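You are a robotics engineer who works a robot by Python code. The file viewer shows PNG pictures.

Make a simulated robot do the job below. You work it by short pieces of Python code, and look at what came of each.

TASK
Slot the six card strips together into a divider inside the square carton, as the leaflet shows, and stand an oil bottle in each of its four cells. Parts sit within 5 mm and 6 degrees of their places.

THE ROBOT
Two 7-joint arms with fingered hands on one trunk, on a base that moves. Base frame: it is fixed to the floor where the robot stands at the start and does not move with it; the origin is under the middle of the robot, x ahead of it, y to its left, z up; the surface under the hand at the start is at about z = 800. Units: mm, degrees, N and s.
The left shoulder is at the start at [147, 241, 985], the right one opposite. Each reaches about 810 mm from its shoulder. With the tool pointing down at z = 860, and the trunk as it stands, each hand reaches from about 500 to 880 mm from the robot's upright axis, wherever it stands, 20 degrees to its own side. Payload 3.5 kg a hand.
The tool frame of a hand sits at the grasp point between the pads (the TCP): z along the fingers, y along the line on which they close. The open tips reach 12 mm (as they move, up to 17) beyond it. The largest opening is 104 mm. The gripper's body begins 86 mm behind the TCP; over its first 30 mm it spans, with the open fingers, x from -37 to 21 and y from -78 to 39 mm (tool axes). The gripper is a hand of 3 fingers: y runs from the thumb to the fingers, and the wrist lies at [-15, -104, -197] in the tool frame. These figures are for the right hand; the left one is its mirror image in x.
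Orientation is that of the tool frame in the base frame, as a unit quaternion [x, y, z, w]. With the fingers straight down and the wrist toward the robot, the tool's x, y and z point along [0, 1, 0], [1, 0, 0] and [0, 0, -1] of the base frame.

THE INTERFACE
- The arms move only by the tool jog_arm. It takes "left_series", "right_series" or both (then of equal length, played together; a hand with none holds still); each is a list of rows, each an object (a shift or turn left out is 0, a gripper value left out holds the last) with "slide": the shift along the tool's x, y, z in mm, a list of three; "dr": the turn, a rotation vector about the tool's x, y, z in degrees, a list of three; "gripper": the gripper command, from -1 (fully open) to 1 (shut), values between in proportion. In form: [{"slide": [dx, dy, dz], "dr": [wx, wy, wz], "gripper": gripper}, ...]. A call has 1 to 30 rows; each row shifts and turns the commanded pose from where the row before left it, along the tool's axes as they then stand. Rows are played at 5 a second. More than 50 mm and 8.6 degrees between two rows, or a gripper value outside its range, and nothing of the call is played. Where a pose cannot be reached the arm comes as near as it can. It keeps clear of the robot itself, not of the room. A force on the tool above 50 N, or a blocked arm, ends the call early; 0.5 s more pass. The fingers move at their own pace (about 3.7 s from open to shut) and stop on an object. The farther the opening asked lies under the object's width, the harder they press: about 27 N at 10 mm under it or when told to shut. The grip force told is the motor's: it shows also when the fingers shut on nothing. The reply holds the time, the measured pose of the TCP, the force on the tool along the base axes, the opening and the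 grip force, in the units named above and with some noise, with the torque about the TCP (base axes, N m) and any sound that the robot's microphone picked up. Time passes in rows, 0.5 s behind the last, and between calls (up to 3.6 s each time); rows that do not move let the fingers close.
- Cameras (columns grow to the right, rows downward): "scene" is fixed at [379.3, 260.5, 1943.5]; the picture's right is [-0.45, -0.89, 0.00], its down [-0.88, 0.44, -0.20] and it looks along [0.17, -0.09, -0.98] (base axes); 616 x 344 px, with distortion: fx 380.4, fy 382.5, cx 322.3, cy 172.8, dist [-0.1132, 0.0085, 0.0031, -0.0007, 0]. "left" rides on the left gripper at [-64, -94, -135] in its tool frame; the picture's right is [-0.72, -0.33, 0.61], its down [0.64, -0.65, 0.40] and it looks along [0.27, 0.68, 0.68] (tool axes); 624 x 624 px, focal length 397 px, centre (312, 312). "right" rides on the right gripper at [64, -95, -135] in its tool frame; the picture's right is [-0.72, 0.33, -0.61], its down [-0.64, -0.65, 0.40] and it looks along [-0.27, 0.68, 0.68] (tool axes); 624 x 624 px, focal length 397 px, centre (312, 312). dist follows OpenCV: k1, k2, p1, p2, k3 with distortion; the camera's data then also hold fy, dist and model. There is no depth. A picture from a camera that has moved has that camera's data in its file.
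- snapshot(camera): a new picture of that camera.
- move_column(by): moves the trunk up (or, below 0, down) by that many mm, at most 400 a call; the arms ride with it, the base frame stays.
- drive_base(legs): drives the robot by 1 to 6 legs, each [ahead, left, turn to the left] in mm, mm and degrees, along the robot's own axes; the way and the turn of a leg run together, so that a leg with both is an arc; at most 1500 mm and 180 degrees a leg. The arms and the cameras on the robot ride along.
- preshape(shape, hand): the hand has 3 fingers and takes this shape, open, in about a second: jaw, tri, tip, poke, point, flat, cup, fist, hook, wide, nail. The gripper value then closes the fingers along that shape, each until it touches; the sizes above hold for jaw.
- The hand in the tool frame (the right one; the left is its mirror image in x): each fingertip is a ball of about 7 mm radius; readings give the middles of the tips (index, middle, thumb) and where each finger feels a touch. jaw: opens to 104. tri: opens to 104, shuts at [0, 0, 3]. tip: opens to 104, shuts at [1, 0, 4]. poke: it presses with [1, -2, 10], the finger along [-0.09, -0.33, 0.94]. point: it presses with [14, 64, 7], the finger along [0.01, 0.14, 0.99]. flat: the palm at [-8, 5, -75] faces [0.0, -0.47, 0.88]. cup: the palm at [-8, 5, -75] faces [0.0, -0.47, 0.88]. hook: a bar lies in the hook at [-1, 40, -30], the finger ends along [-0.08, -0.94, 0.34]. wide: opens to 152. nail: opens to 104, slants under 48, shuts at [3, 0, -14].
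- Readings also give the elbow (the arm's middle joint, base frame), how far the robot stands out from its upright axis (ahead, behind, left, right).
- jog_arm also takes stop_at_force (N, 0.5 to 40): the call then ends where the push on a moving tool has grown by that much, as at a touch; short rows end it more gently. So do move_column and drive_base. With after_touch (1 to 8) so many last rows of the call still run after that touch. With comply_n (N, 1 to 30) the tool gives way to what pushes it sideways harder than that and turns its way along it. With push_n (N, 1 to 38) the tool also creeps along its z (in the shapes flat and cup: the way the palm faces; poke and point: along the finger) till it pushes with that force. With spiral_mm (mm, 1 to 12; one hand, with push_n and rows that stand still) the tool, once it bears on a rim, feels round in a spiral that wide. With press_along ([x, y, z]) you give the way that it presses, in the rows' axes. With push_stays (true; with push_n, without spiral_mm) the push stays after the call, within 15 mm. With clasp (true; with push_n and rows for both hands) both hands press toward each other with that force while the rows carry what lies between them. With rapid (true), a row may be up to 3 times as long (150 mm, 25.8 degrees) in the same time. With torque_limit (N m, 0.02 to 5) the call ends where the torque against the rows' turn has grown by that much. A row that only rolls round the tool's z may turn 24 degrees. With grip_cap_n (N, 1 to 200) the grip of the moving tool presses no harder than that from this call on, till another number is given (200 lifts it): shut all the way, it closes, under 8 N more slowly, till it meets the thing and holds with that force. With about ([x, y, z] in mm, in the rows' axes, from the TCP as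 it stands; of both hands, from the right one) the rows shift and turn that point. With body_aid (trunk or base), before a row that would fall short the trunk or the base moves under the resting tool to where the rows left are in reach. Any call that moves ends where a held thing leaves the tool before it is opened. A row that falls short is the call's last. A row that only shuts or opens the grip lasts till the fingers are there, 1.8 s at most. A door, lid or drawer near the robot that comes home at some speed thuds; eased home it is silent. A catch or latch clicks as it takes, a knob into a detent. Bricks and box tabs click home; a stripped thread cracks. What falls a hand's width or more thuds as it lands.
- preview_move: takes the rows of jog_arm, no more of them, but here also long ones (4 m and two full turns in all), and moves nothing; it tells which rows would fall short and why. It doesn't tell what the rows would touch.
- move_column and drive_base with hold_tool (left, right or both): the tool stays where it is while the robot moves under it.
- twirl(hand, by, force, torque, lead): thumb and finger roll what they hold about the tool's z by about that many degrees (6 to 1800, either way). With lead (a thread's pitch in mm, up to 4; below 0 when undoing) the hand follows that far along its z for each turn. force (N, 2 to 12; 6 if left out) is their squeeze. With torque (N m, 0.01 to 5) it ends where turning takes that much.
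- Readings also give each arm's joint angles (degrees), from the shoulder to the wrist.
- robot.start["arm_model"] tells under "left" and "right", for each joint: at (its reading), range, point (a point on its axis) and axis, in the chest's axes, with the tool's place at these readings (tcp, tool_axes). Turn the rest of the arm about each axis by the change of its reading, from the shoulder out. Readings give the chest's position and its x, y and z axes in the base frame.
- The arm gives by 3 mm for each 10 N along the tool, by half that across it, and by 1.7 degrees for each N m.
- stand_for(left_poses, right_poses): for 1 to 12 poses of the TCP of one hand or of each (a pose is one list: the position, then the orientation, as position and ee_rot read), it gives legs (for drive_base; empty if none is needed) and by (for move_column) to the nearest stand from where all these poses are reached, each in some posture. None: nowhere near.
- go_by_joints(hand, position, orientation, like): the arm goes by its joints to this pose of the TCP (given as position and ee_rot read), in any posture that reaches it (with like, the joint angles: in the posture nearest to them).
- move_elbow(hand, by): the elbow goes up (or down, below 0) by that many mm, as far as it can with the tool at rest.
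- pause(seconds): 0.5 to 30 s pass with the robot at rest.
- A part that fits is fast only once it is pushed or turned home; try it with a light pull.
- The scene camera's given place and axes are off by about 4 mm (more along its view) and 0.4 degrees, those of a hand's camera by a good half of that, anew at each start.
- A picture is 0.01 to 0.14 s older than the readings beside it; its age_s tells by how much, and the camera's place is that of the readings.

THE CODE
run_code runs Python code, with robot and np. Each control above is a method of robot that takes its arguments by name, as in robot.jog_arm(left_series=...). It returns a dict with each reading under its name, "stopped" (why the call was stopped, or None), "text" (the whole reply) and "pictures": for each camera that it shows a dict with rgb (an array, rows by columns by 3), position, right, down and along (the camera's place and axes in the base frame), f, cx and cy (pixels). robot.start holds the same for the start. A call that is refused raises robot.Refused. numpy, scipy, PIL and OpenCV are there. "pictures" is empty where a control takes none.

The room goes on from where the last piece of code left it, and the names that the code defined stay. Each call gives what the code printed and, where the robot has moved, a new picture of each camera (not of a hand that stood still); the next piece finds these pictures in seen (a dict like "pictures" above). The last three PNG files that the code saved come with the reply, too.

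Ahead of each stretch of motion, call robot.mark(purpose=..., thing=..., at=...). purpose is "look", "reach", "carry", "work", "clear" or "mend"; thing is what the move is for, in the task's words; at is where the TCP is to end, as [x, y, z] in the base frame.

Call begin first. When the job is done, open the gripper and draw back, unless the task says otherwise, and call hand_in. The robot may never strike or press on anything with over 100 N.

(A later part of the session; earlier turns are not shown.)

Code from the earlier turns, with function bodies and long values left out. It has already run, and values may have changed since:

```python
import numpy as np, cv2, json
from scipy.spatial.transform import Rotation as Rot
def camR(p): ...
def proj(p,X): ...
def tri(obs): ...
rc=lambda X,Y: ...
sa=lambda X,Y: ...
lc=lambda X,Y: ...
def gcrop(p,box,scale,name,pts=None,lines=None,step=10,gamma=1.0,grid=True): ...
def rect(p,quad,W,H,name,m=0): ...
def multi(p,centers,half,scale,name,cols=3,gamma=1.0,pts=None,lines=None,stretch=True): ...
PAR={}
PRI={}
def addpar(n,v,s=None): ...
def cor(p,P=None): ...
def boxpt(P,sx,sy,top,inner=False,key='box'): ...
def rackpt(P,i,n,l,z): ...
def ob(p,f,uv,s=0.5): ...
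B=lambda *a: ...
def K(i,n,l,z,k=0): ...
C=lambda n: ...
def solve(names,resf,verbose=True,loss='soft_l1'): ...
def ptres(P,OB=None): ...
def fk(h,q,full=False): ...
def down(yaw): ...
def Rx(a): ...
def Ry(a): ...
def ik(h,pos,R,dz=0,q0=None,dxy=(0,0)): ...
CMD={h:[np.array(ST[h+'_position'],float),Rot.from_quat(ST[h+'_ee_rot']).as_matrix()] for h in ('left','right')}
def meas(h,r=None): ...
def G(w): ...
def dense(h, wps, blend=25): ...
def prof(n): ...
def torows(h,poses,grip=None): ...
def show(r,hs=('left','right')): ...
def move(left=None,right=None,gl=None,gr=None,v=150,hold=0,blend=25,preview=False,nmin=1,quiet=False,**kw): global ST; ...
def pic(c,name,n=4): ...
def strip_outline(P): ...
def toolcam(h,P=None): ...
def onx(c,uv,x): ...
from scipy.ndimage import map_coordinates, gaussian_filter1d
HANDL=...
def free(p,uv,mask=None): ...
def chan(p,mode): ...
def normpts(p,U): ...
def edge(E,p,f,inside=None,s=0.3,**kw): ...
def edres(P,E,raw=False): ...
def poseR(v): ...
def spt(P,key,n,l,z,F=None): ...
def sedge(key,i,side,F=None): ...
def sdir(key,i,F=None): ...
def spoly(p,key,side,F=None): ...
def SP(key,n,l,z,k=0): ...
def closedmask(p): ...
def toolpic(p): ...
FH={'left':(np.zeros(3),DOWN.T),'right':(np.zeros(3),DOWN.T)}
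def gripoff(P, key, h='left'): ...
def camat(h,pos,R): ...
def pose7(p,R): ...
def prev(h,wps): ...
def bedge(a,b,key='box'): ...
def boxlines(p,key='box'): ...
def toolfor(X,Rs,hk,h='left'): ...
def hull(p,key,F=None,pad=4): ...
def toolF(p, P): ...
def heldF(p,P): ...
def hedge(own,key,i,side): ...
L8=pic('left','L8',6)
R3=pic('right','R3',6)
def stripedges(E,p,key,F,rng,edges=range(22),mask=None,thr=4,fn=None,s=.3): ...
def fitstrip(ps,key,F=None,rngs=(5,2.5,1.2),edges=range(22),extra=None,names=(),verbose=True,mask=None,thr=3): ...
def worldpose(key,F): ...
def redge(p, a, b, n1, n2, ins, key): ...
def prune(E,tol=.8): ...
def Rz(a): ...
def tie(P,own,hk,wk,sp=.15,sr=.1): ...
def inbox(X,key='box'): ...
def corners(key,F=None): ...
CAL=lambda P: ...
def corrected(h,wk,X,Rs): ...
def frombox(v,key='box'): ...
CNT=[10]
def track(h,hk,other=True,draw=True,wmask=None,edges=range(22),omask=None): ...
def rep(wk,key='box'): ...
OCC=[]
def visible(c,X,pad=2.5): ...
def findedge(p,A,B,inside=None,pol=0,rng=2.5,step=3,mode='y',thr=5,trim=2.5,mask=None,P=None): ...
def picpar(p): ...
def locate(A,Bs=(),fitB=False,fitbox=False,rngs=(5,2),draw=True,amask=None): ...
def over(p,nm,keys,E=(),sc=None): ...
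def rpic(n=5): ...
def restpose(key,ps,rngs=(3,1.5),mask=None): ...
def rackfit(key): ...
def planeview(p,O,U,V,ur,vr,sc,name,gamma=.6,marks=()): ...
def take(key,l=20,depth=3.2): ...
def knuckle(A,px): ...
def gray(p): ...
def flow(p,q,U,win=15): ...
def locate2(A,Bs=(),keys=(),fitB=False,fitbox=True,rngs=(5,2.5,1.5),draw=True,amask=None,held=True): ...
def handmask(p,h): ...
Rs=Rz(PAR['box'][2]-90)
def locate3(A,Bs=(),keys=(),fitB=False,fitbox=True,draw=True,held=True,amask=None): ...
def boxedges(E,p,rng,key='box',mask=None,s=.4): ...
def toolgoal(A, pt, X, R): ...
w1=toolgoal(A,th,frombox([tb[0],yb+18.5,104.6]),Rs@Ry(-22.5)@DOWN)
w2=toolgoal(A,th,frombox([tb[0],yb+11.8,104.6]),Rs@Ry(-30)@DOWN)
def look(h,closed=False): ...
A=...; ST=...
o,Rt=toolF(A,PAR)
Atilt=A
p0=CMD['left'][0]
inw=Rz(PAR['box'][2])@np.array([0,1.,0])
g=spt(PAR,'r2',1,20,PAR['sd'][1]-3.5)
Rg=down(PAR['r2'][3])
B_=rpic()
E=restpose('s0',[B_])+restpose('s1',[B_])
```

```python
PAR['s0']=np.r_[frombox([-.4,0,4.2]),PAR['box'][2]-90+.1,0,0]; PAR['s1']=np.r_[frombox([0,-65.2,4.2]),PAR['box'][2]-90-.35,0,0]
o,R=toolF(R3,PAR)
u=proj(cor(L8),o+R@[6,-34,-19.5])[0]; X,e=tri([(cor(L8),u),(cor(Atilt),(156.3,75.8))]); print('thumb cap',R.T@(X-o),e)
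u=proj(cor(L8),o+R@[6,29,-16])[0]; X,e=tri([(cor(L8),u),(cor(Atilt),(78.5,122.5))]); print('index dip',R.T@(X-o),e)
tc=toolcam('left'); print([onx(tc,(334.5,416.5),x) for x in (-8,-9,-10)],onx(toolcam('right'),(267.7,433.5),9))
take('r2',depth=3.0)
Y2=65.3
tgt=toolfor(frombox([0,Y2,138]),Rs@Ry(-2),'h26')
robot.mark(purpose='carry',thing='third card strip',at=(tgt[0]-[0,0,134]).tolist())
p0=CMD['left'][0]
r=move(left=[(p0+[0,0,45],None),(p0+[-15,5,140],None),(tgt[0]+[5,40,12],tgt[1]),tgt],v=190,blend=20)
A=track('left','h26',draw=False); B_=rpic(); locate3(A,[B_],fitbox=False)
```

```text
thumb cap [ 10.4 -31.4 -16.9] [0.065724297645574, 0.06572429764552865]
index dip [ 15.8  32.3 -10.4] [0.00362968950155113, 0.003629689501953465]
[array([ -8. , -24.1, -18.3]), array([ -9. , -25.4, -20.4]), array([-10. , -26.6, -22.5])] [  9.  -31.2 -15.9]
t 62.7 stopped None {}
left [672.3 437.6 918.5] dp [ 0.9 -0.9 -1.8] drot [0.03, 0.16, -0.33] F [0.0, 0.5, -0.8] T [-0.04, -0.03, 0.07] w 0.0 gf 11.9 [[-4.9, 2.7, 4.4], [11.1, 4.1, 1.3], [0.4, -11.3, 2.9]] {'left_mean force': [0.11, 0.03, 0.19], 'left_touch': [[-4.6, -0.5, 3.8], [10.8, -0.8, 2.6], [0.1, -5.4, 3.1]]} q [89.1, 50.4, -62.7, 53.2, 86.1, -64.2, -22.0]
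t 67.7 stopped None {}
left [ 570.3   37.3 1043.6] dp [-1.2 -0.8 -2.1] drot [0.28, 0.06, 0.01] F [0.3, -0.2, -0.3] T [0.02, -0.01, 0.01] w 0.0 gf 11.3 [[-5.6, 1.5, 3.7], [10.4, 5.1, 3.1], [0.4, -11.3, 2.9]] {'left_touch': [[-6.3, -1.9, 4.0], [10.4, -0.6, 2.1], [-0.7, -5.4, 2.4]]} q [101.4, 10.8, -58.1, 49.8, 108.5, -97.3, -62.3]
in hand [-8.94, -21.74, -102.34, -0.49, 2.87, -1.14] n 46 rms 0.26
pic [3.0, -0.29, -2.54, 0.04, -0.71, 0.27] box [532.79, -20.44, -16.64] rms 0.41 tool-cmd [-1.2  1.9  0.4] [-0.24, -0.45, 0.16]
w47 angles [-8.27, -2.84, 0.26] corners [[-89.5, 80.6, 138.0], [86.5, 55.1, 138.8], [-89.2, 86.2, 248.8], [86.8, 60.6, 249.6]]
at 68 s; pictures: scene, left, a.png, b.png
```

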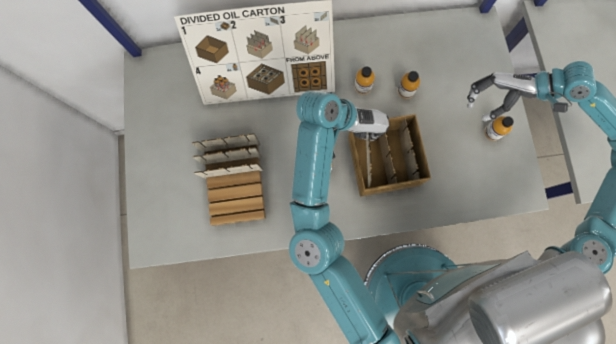

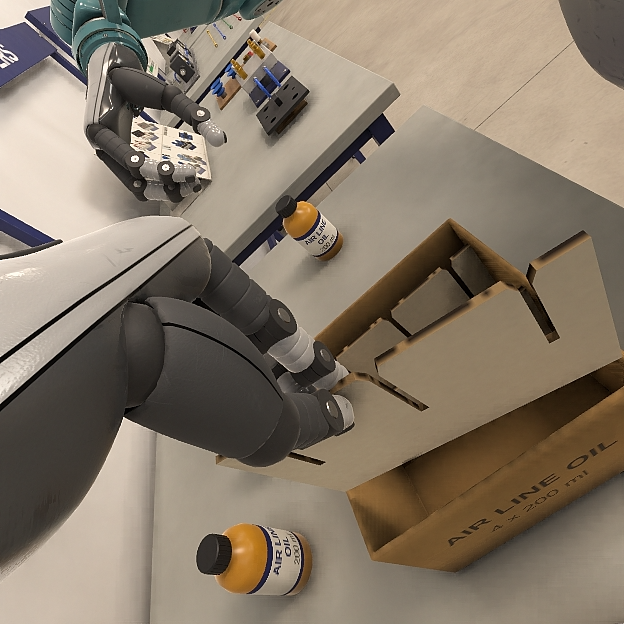

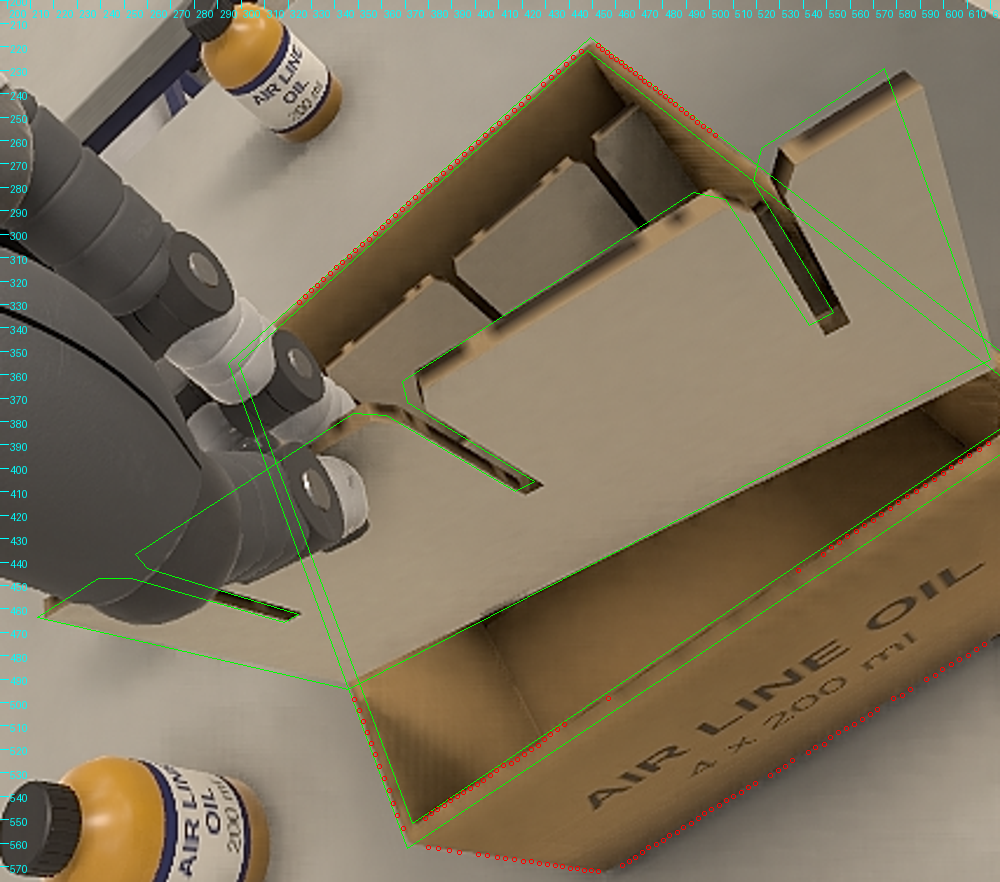

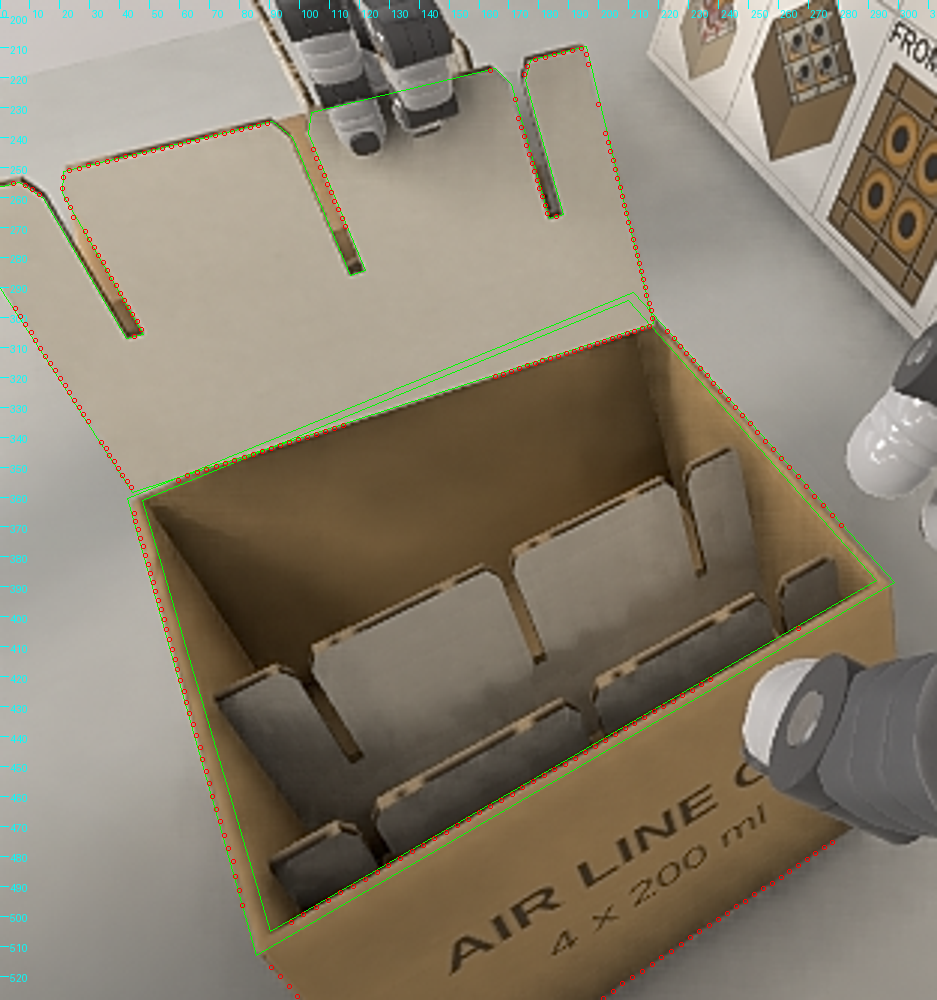

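```python
from scipy.ndimage import gaussian_filter
from scipy.optimize import minimize
def coarse(p,key,F,piv,span=(14,8,6),tspan=(3,3,3),edges=range(22),mask=None,n=4000,seed=0):
    c=cor(p); g=np.log(np.asarray(p['rgb'],float)+20); g=np.stack([g.mean(2),g[...,2]-g[...,0]],-1)
    ok=np.ones(g.shape[:2],np.uint8); ms=list(p.get('masks',[]))+list(mask or [])
    if not p.get('nohand'): ms.append(HANDL if p['cam']=='left' else np.float32([624,0])+HANDL*np.float32([-1,1]))
    for m in ms: cv2.fillPoly(ok,[np.int32(np.clip(m,-5000,5000))],0)
    Gs={}
    for sg in (5,2.5,1.2):
        Gs[sg]=[(gaussian_filter(g[...,k],sg,order=(0,1))*ok*sg,gaussian_filter(g[...,k],sg,order=(1,0))*ok*sg) for k in (0,1)]
    F=F or (np.zeros(3),np.eye(3)); R0_=poseR(PAR[key]); X0=PAR[key][:3]+R0_@piv
    side=np.sign((c['position']-spt(PAR,key,0,0,0,F))@(F[1]@R0_[:,0])); o=np.array(strip_outline(PAR)); pts=[];dirs=[]
    for i in edges:
        L=np.linalg.norm(o[i+1]-o[i]); m=max(1,int(L/5))
        for t in (np.arange(m)+.5)/m: pts.append(np.r_[side*2,o[i]+t*(o[i+1]-o[i])]); dirs.append(np.r_[0,(o[i+1]-o[i])/L])
    pts=np.array(pts)-piv; dirs=np.array(dirs); Rc=camR(c); al=np.vstack([pts,pts+dirs])
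    def pose(x): return X0+R0_@x[3:],R0_@Rot.from_rotvec(np.radians(x[[2,1,0]])).as_matrix()
    def score(x,sg):
        X,R=pose(x); Y=((X+al@R.T)@F[1].T+F[0]-c['position'])@Rc; U=312+397.2*Y[:,:2]/Y[:,2:]; u=U[:len(pts)]; d=U[len(pts):]-u; d/=np.linalg.norm(d,axis=1)[:,None]; s=0
        for gx,gy in Gs[sg]:
            co=[u[:,1]-.5,u[:,0]-.5]; s=s+(map_coordinates(gx,co,order=1)*d[:,1]-map_coordinates(gy,co,order=1)*d[:,0])**2
        return -np.mean(np.sqrt(np.minimum(np.sqrt(s),.15)))
    sp=np.r_[span,tspan].astype(float); rg=np.random.default_rng(seed); xs=rg.uniform(-1,1,(n,6))*sp; xs[0]=0
    sc=np.array([score(x,2.5) for x in xs]); best=[]
    for i in list(np.argsort(sc)[:6])+[0]:
        x=xs[i]
        for sg in (2.5,1.2): o_=minimize(score,x,args=(sg,),method='Nelder-Mead',options=dict(maxfev=300,initial_simplex=np.vstack([x,x+np.eye(6)*sg*.5]))); x=o_.x
        best.append((o_.fun,x))
    f,x=min(best,key=lambda b:b[0]); X,R=pose(x); PAR[key]=np.r_[X-R@piv,Rot.from_matrix(R).as_euler('ZYX',degrees=True)]
    if PAR[key][5]<-90: PAR[key][5]+=360
    PRI[key]=(PAR[key].copy(),PRI[key][1]); return f
def track(h,hk,draw=False,edges=range(22),omask=None,span=(14,8,6),tspan=(3,3,3)):
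    CNT[0]+=1; n=str(CNT[0]); p=pic(h,'A'+n,5); closedmask(p); picpar(p)
    addpar('h'+n,PAR[hk],[20,20,20,5,5,5]); T=toolpic(p); F=FH[h]
    piv=poseR(PAR[hk]).T@(np.array([-1,0,-3.3])-PAR[hk][:3])
    if span: coarse(T,'h'+n,F,piv,span,tspan,edges=edges,mask=omask)
    E=fitstrip([T],'h'+n,F,verbose=False,edges=edges,mask=omask,rngs=(5,3,2,1.2)); E=prune(E,.6); solve(['h'+n],lambda P:edres(P,E),verbose=False)
    print('in hand',np.round(PAR['h'+n],2).tolist(),'n',sum(len(e[2]) for e in E),'rms',np.std(np.concatenate(edres(PAR,E,True))).round(2))
    p['hk']='h'+n; p['E']=E; p['T']=T; p['wk']='w'+n
    w=worldpose('h'+n,heldF(p,PAR)); w[5]+=360*(w[5]<-90)
    addpar('w'+n,w,[20,20,20,5,5,5])
    if draw: gcrop(p,(190,130,624,624) if h=='left' else (0,130,434,624),2.2,draw,lines=[spoly(T,'h'+n,s,F) for s in (-1,1)],pts=np.vstack([e[2] for e in E]),gamma=.8)
    return p
A=track('left','h26'); B_=rpic(); locate3(A,[B_],fitbox=False)
```

```text
in hand [-9.27, -20.88, -106.34, -7.9, 1.41, 0.26] n 316 rms 0.22
pic [-0.18, -0.03, -1.63, 0.01, -0.18, -0.02] box [532.79, -20.44, -16.64] rms 0.28 tool-cmd [-0.1  0.7  0.6] [0.2, -0.03, 0.11]
w49 angles [-9.15, -3.73, 0.66] corners [[-89.2, 81.9, 136.7], [86.4, 53.8, 138.8], [-89.3, 89.3, 247.4], [86.3, 61.1, 249.4]]
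at 68 s; pictures: a.png, b.png
```

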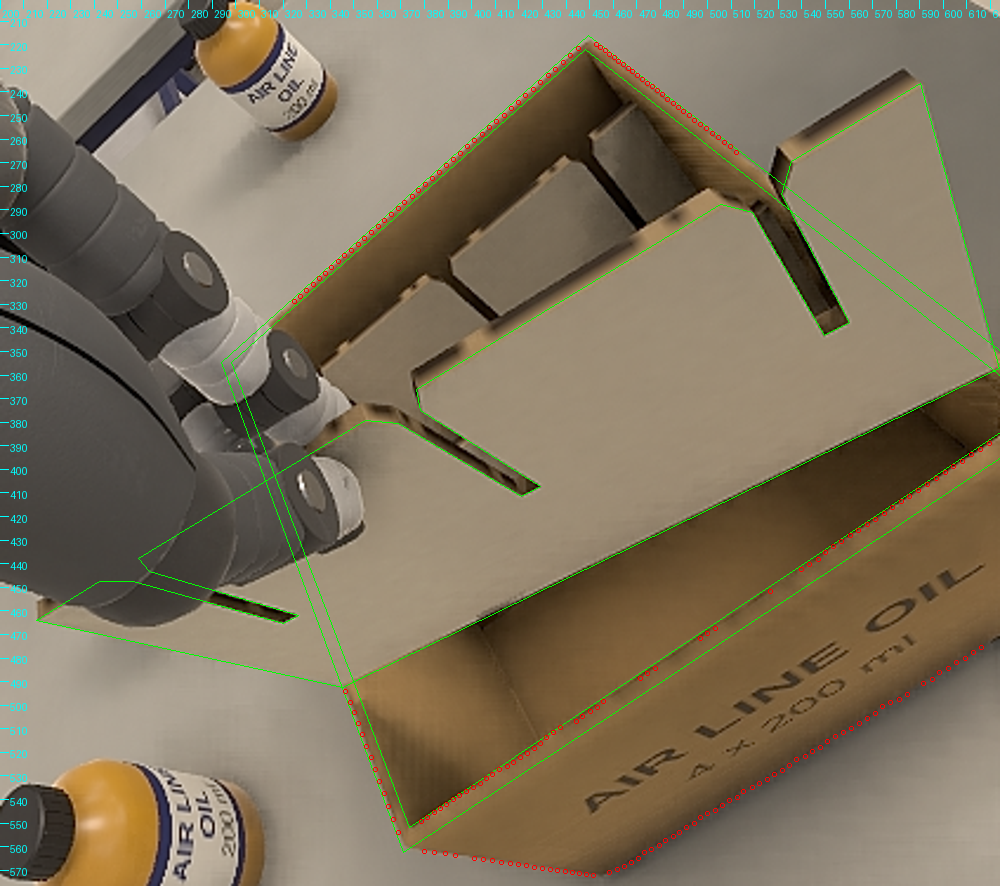

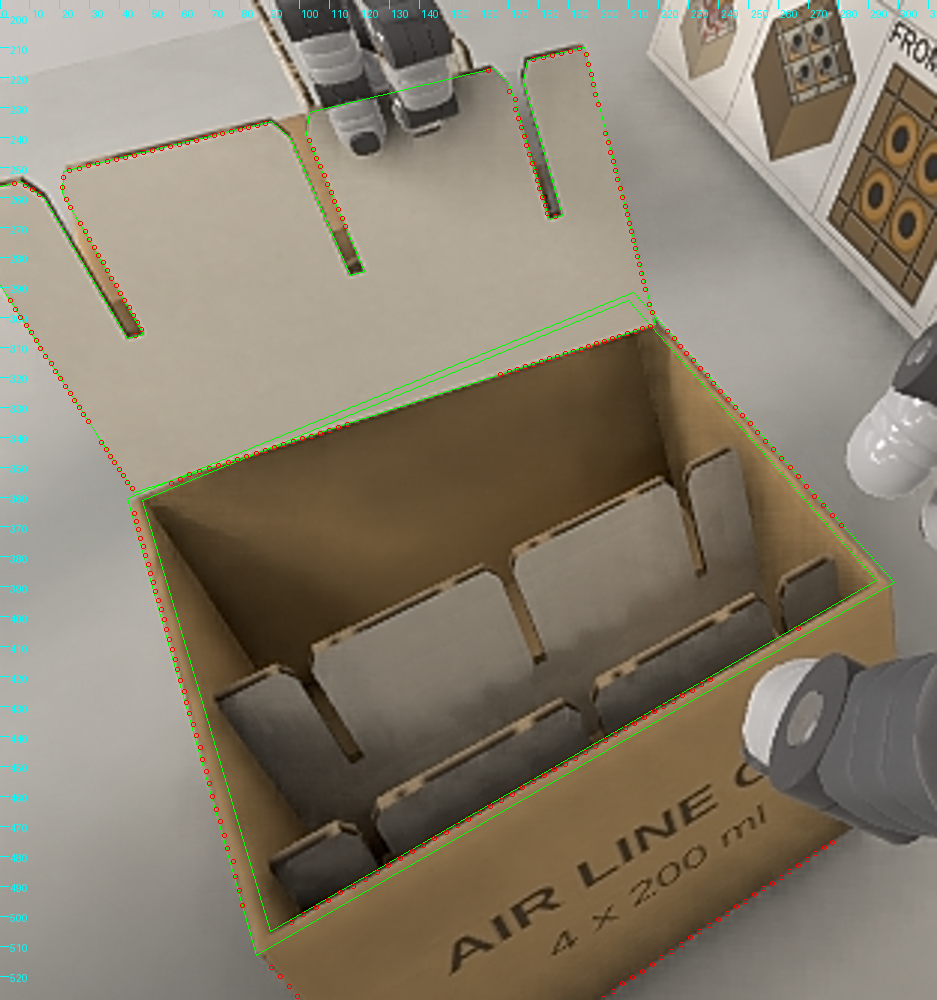

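```python
r=move(left=[corrected('left',A['wk'],frombox([0,Y2-1,132]),Rs@Ry(4))],v=60)
A=track('left',A['hk'],span=(5,4,3)); B_=rpic(); locate3(A,[B_],fitbox=False,draw=False)
c_=inbox(corners(A['wk']))
if abs(c_[:2,0].mean())<2.5 and abs(c_[0,1]-c_[1,1])<8:
    a=corrected('left',A['wk'],frombox([0,Y2,129.5]),Rs@Ry(5)); b=corrected('left',A['wk'],frombox([0,Y2,115]),Rs@Ry(5.5))
    r=move(left=[a,b],v=22,blend=3,stop_at_force=3)
    A=track('left',A['hk'],span=(5,4,3)); B_=rpic(); locate3(A,[B_],['s0','s1'])
```

```text
t 69.2 stopped None {}
left [ 569.5   24.4 1039.2] dp [-0.2  0.8  0.1] drot [0.08, -0.09, -0.35] F [-0.2, -0.5, 0.2] T [-0.03, 0.0, 0.02] w 0.0 gf 12.1 [[-5.6, 1.5, 3.7], [10.4, 5.1, 3.1], [0.4, -11.3, 2.9]] {'left_touch': [[-6.4, -1.4, 4.1], [11.5, 0.1, 1.7], [-1.5, -5.1, 2.4]]} q [103.1, 11.8, -63.8, 58.3, 104.2, -91.1, -49.1]
in hand [-9.08, -20.76, -106.01, -7.79, 1.36, 0.38] n 309 rms 0.18
pic [0.56, -0.6, -1.2, 0.07, -0.12, -0.19] box [532.79, -20.44, -16.64] rms 0.29 tool-cmd [-0.1  0.6  0.3] [-0.26, -0.06, -0.32]
w51 angles [-0.3, 3.54, 0.31] corners [[-88.3, 64.0, 131.3], [89.6, 63.0, 132.3], [-89.0, 57.2, 242.0], [88.9, 56.2, 242.9]]
t 71.1 stopped None {}
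left [ 570.1   21.5 1022.3] dp [ 0.8 -0.5  0.5] drot [-0.18, -0.07, -0.24] F [-1.7, -0.9, 0.9] T [-0.02, -0.05, -0.02] w 0.0 gf 12.2 [[-6.0, 3.2, 3.6], [10.0, 4.3, 1.0], [0.4, -11.3, 2.9]] {'left_touch': [[-6.1, -2.2, 4.0], [10.7, -1.3, 0.9], [-0.8, -5.4, 2.7]]} q [101.9, 11.6, -64.9, 59.7, 102.4, -90.1, -48.3]
in hand [-4.74, -9.4, -108.03, -3.31, 0.22, 6.91] n 292 rms 0.23
pic [0.6, -0.08, -0.05, -0.06, -0.23, 0.26] box [536.47, -19.24, -17.8] rms 0.28 tool-cmd [0.3 0.2 1.3] [-0.37, -0.38, -0.45]
w53 angles [5.6, 4.23, 7.11] corners [[-79.3, 52.4, 103.0], [96.5, 68.0, 124.9], [-92.2, 43.0, 212.7], [83.7, 58.6, 234.7]]
s0 angles [-0.32, -6.05, -0.04] corners [[-92.0, -11.9, 5.2], [85.9, -12.9, 5.1], [-91.9, -0.2, 115.5], [86.0, -1.2, 115.4]]
s1 angles [-0.22, 1.01, -0.27] corners [[-89.0, -63.4, 5.6], [88.8, -64.1, 4.7], [-88.5, -65.4, 116.4], [89.4, -66.1, 115.6]]
at 71 s; pictures: scene, left, a.png, b.png
```

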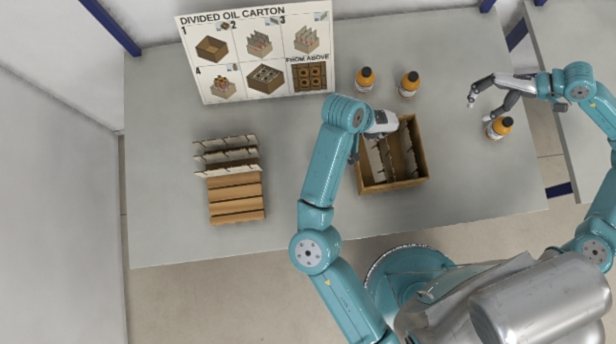

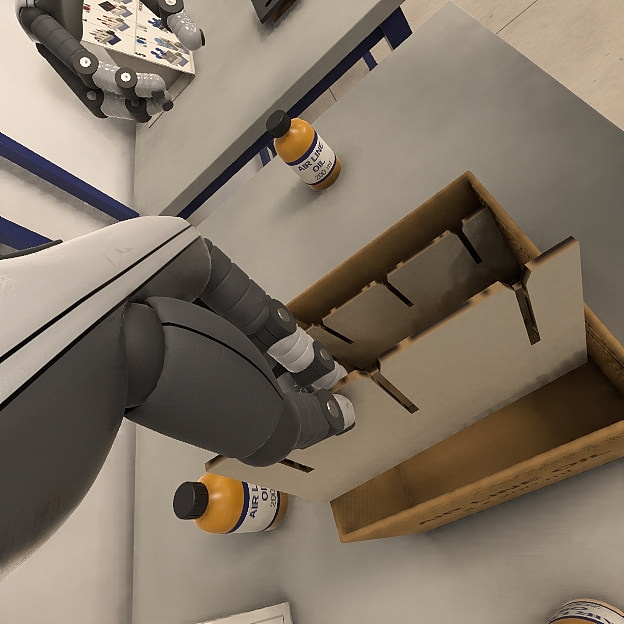

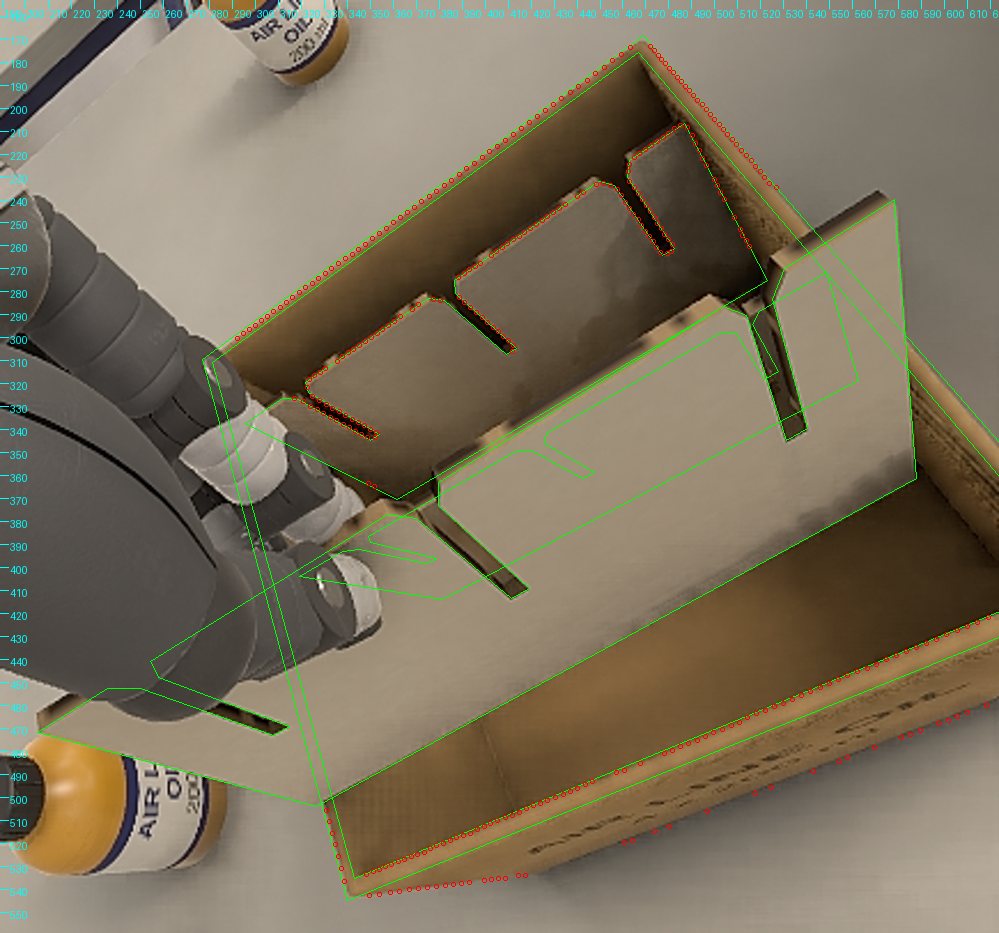

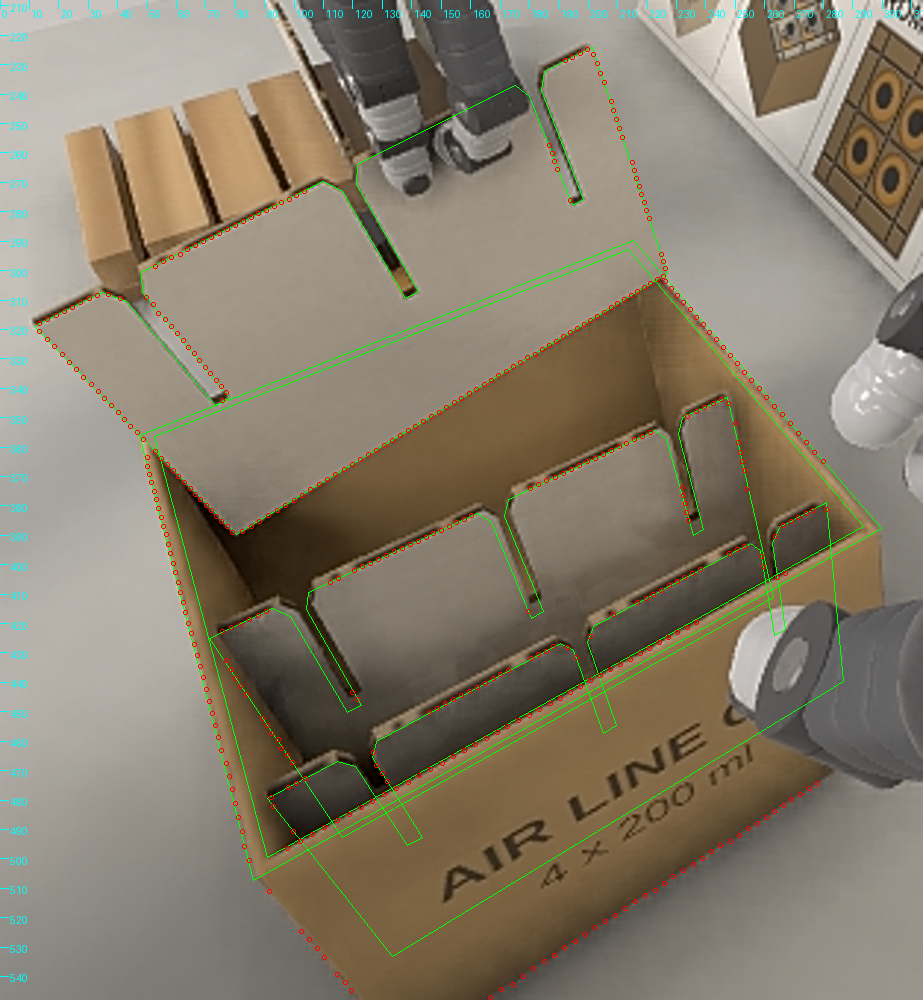

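```python
def setlow():
    for k,(x,y,a) in LOWREL.items(): PAR[k]=np.r_[frombox([x,y,4.2]),PAR['box'][2]-90+a,0,0]; PRI[k]=(PAR[k].copy(),np.array([20,20,20,5,5,5.]))
LOWREL={'s0':(-.4,0,.1),'s1':(0,-65.2,-.35)}
def locate3(A,Bs=(),keys=(),fitB=False,fitbox=True,draw=True,held=True,amask=None):
    import io,contextlib
    with contextlib.redirect_stdout(io.StringIO()): locate2(A,Bs,(),fitB,fitbox,(7,4,2),False,amask,held)
    setlow(); locate2(A,Bs,keys,fitB,fitbox,(3,2,1.5),draw,amask,held)
robot.mark(purpose='mend',thing='third card strip',at=(CMD['left'][0]+[0,0,9]).tolist())
r=move(left=[(CMD['left'][0]+[0,0,9],None)],v=10)
A=track('left',A['hk'],span=(7,4,7)); B_=rpic(); locate3(A,[B_],['s0','s1'])
```

```text
t 72.6 stopped None {}
left [ 569.7   22.2 1029.2] dp [ 0.4  0.2 -1.6] drot [-0.29, -0.07, -0.24] F [0.1, -0.2, 0.3] T [-0.05, -0.02, 0.02] w 0.0 gf 12.3 [[-6.0, 3.2, 3.6], [10.5, 5.3, 2.0], [0.4, -11.3, 2.9]] {'left_touch': [[-6.4, -2.5, 4.2], [11.1, -1.4, 2.3], [-0.8, -6.1, 2.9]]} q [102.6, 11.3, -64.5, 58.9, 102.6, -90.8, -48.3]
in hand [-5.55, -17.16, -107.35, -3.55, 0.43, 2.64] n 308 rms 0.27
pic [-0.54, -0.41, -0.99, 0.06, -0.11, -0.08] box [535.21, -19.13, -17.65] rms 0.26 tool-cmd [ 0.4  0.3 -0.6] [-0.37, -0.09, -0.24]
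w55 angles [5.37, 4.45, 2.7] corners [[-86.6, 52.1, 117.7], [90.4, 68.1, 126.1], [-91.0, 43.0, 228.1], [86.0, 59.0, 236.5]]
s0 angles [0.15, 0.37, -0.02] corners [[-89.7, 0.1, 4.0], [88.2, 0.6, 3.9], [-89.6, -0.6, 114.9], [88.3, -0.1, 114.8]]
s1 angles [-0.26, 1.19, 0.06] corners [[-88.6, -63.0, 4.6], [89.3, -63.8, 4.8], [-88.7, -65.3, 115.5], [89.2, -66.1, 115.7]]
at 73 s; pictures: scene, left, a.png, b.png
```

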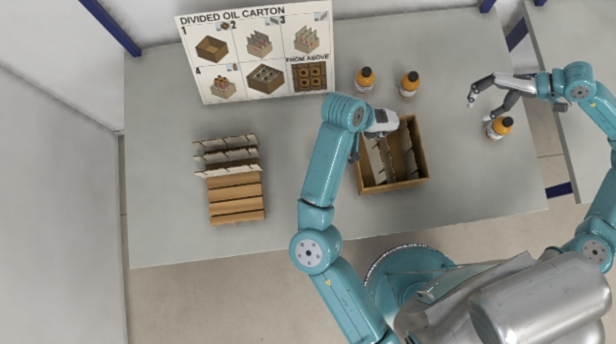

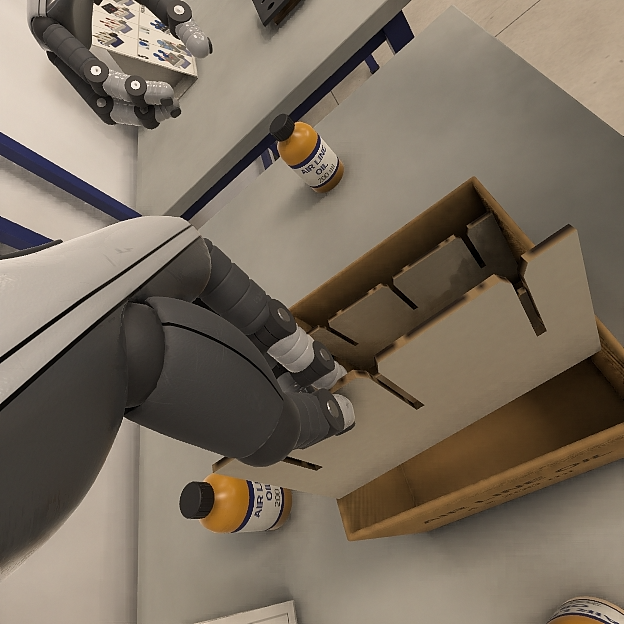

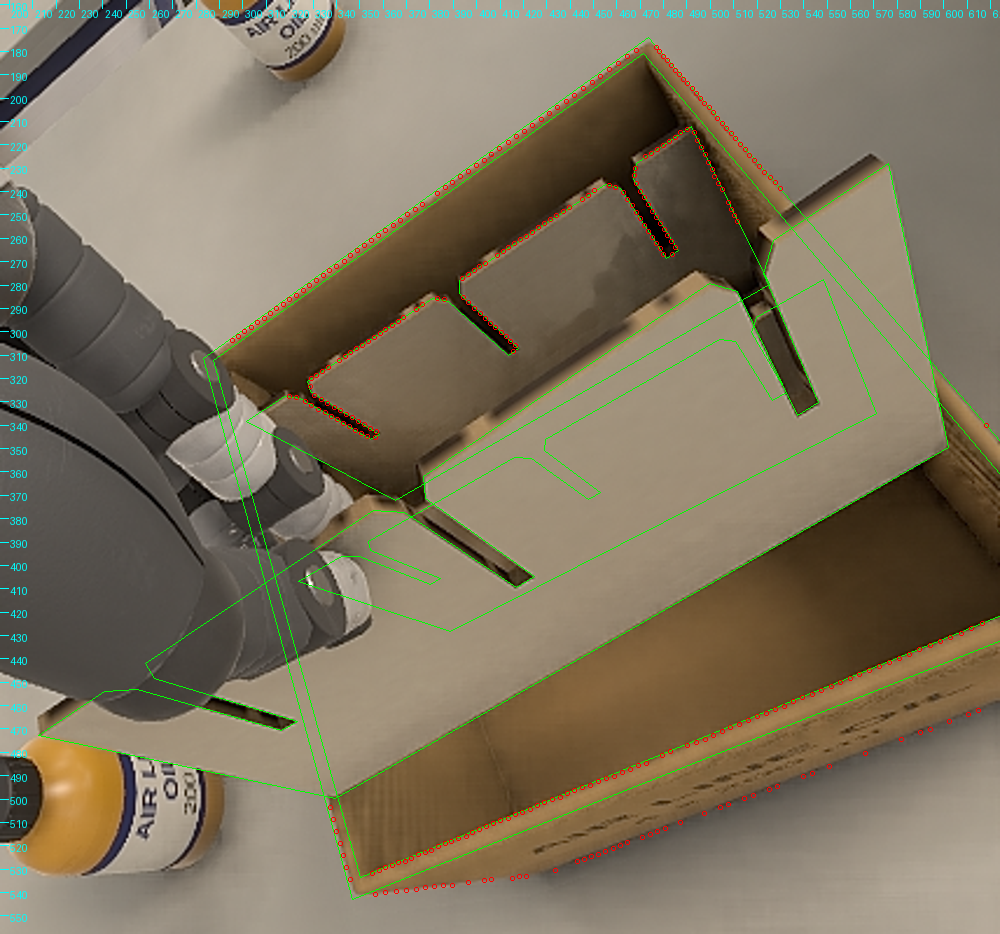

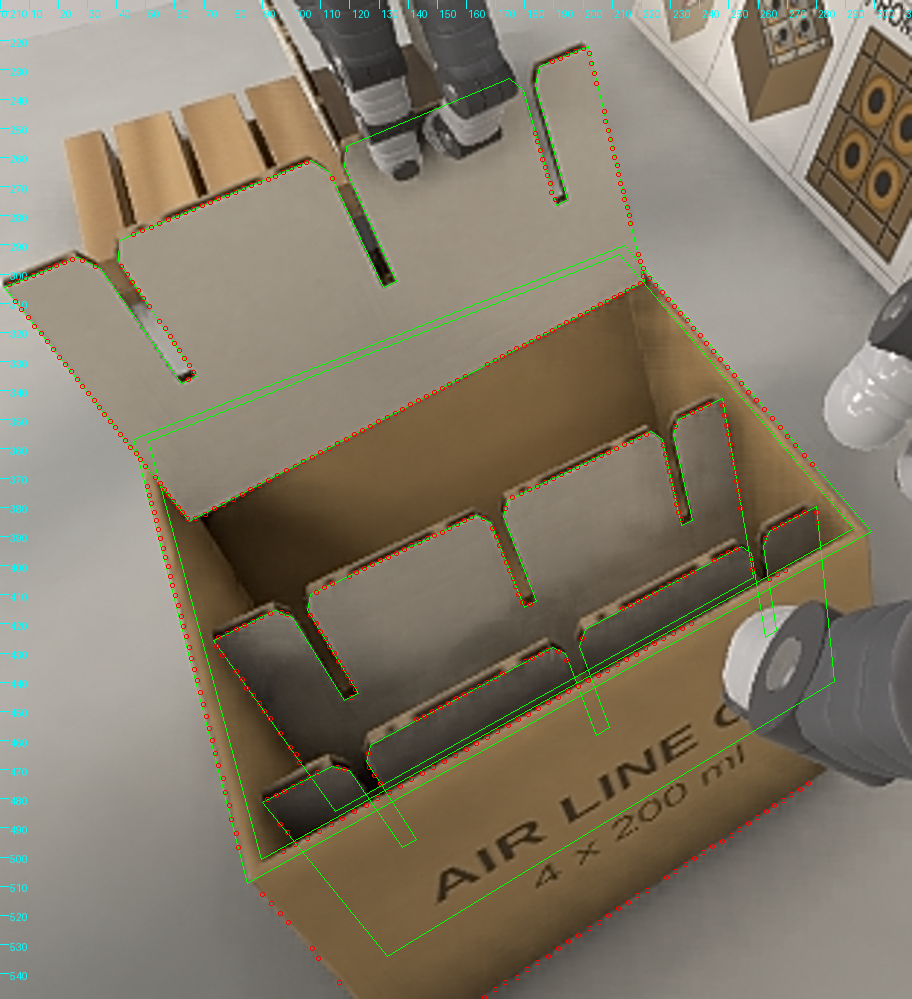

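```python
Rs=Rz(PAR['box'][2]-90)
a=corrected('left',A['wk'],frombox([-.5,55,123.6]),Rs@Rz(10)@Ry(4.5)@Rx(2.2)); b=corrected('left',A['wk'],frombox([-.3,55,113]),Rs@Rz(10)@Ry(4.5)@Rx(.8))
robot.mark(purpose='carry',thing='third card strip',at=corrected('left',A['wk'],frombox([0,Y2,4]),Rs@Ry(5.5))[0].tolist())
r=move(left=[a,b],v=22,blend=3,stop_at_force=2)
A=track('left',A['hk'],span=(6,4,5)); B_=rpic(); locate3(A,[B_],[])
```

```text
t 75.1 stopped None {}
left [ 569.9   18.6 1020.6] dp [-0.5  0.1 -0.7] drot [0.13, -0.31, -0.37] F [-0.4, 1.0, 0.2] T [0.01, 0.01, 0.04] w 0.0 gf 12.2 [[-6.0, 3.2, 3.6], [10.5, 5.3, 2.0], [0.5, -9.7, 3.2]] {'left_touch': [[-4.9, -1.1, 3.8], [11.1, 0.7, 2.1], [0.3, -5.0, 3.5]]} q [101.8, 11.3, -65.1, 59.6, 101.1, -89.3, -43.2]
in hand [-6.46, -16.63, -107.66, -2.23, 1.31, 2.75] n 302 rms 0.15
pic [-1.07, -1.33, -0.55, -0.07, -0.09, -0.12] box [535.34, -19.2, -17.65] rms 0.28 tool-cmd [-0.1  0.3  0.4] [-0.0, -0.44, -0.2]
w57 angles [11.35, 5.9, 1.24] corners [[-87.5, 39.6, 111.9], [86.9, 74.2, 115.8], [-87.7, 27.9, 222.2], [86.8, 62.5, 226.1]]
at 75 s; pictures: scene, left, a.png, b.png
```

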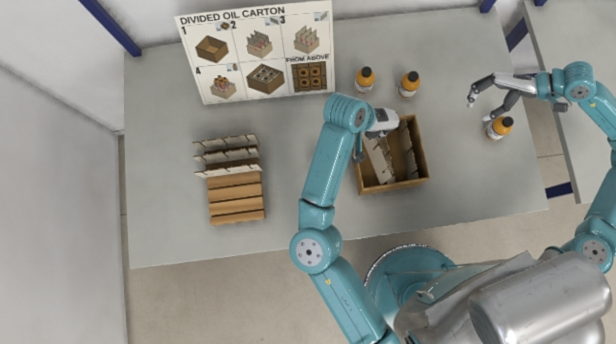

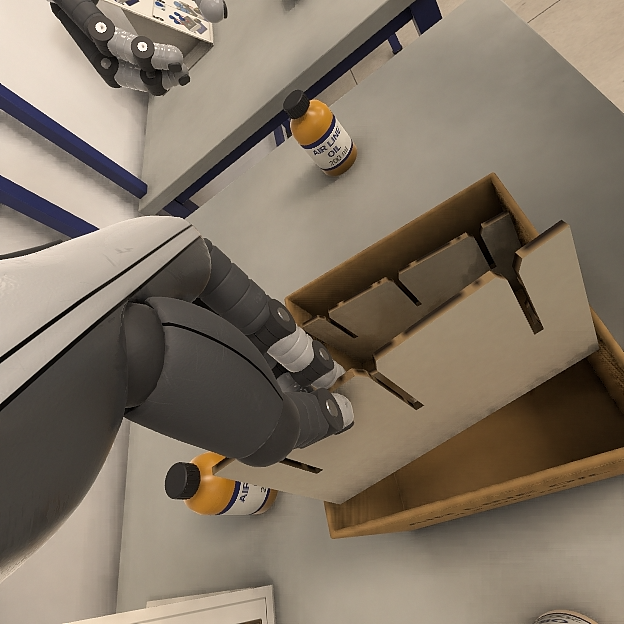

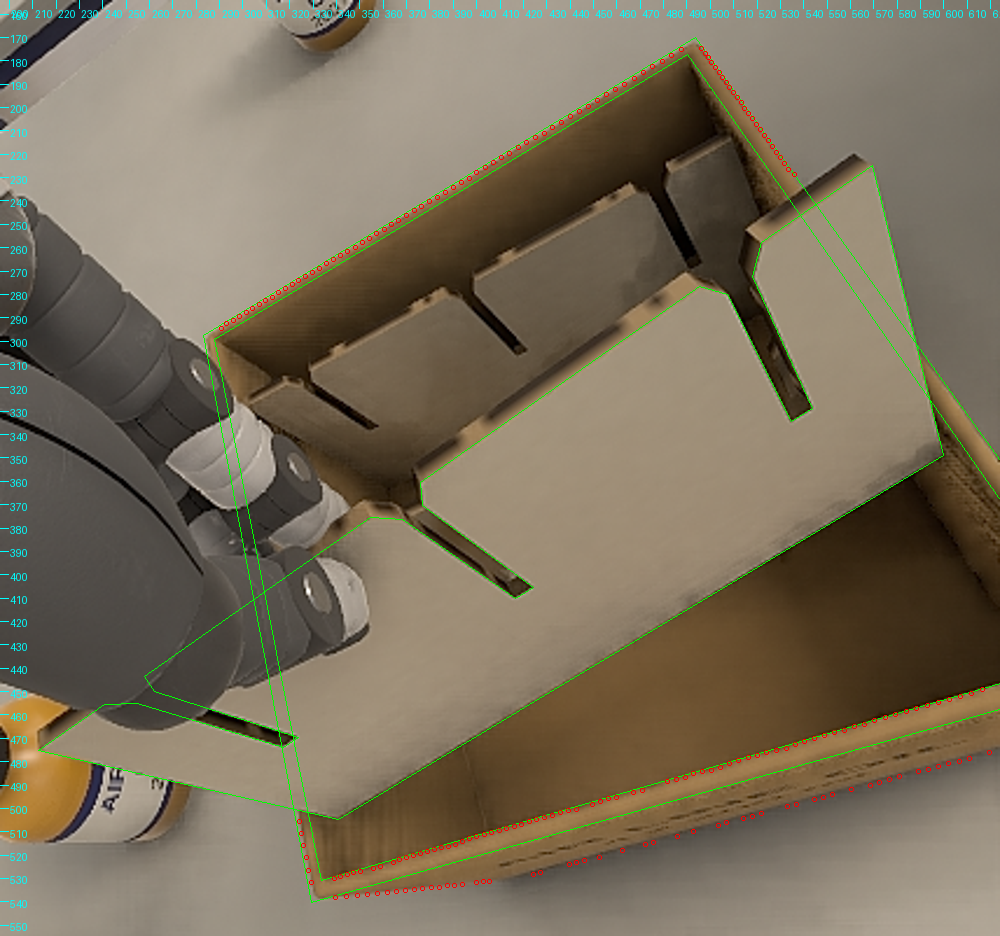

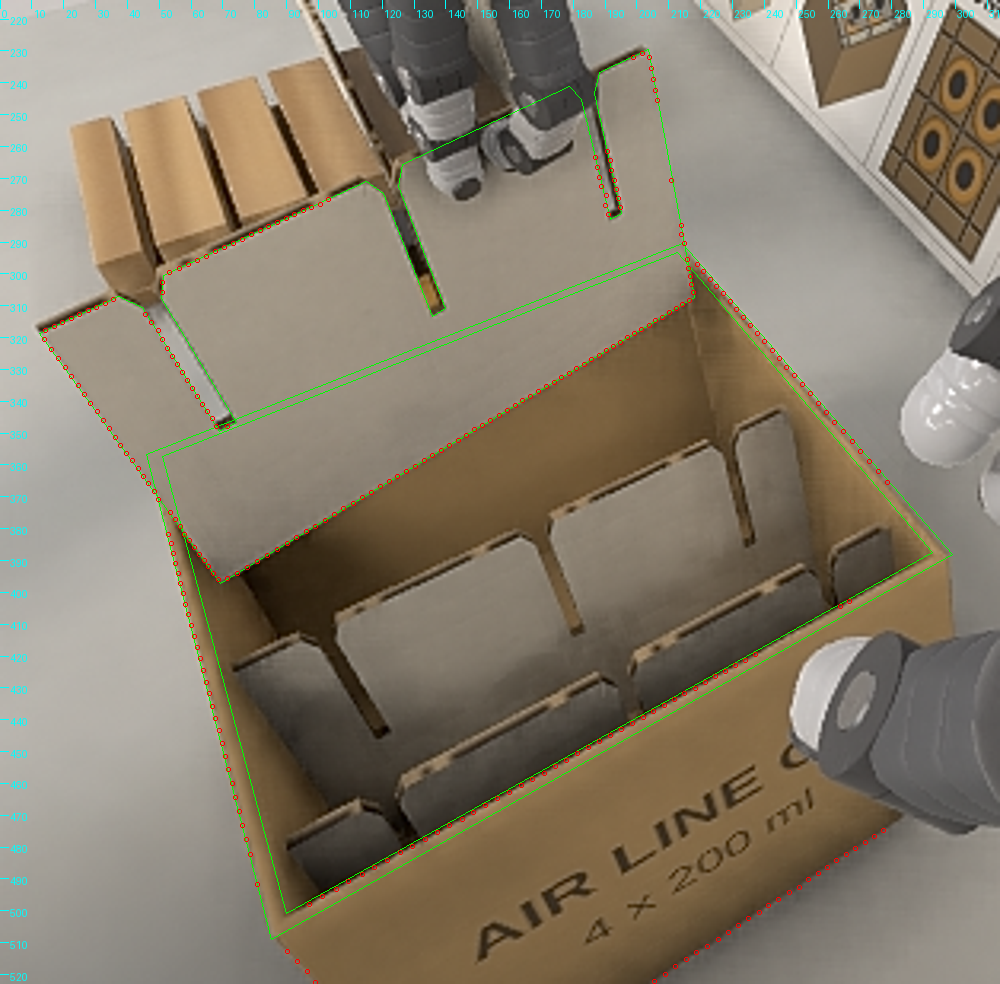

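```python
a=corrected('left',A['wk'],frombox([0,62,60]),Rs@Rz(6)@Ry(5.5)@Rx(.55)); b=corrected('left',A['wk'],frombox([0,Y2,12]),Rs@Ry(6))
r=move(left=[a,b],v=45,blend=20)
A=track('left',A['hk'],span=(5,3,3)); B_=rpic(); locate3(A,[B_],['s0','s1'])
```

```text
t 78.6 stopped None {}
left [572.4  21.6 918.8] dp [ 0.6 -0.7 -0.1] drot [0.38, -0.08, 0.07] F [0.2, -0.1, 0.7] T [0.0, 0.04, -0.02] w 0.3 gf 12.0 [[-6.0, 3.2, 3.6], [10.5, 5.3, 2.0], [-0.1, -9.3, 2.3]] {'left_touch': [[-4.7, -1.6, 4.0], [11.0, -1.4, 2.2], [-0.3, -4.9, 3.1]]} q [93.0, 8.8, -68.6, 53.2, 100.5, -87.8, -60.8]
in hand [1.68, -19.35, -105.97, -3.83, -2.99, 1.26] n 180 rms 0.27
pic [-0.27, -1.4, -2.14, -0.15, -0.04, -0.13] box [535.34, -19.21, -17.62] rms 0.26 tool-cmd [0.2 0.3 0.4] [0.29, -0.13, 0.2]
w59 angles [-0.78, 1.83, -1.78] corners [[-91.3, 58.6, 16.1], [86.5, 56.3, 10.6], [-87.9, 55.0, 126.9], [89.9, 52.8, 121.4]]
s0 angles [-0.01, 0.96, 0.1] corners [[-89.6, 1.2, 4.2], [88.3, 1.2, 4.6], [-89.8, -0.7, 115.1], [88.1, -0.7, 115.4]]
s1 angles [-0.23, 1.26, -0.01] corners [[-88.8, -62.7, 4.5], [89.1, -63.4, 4.5], [-88.8, -65.1, 115.4], [89.1, -65.8, 115.4]]
at 79 s; pictures: scene, left, a.png, b.png
```

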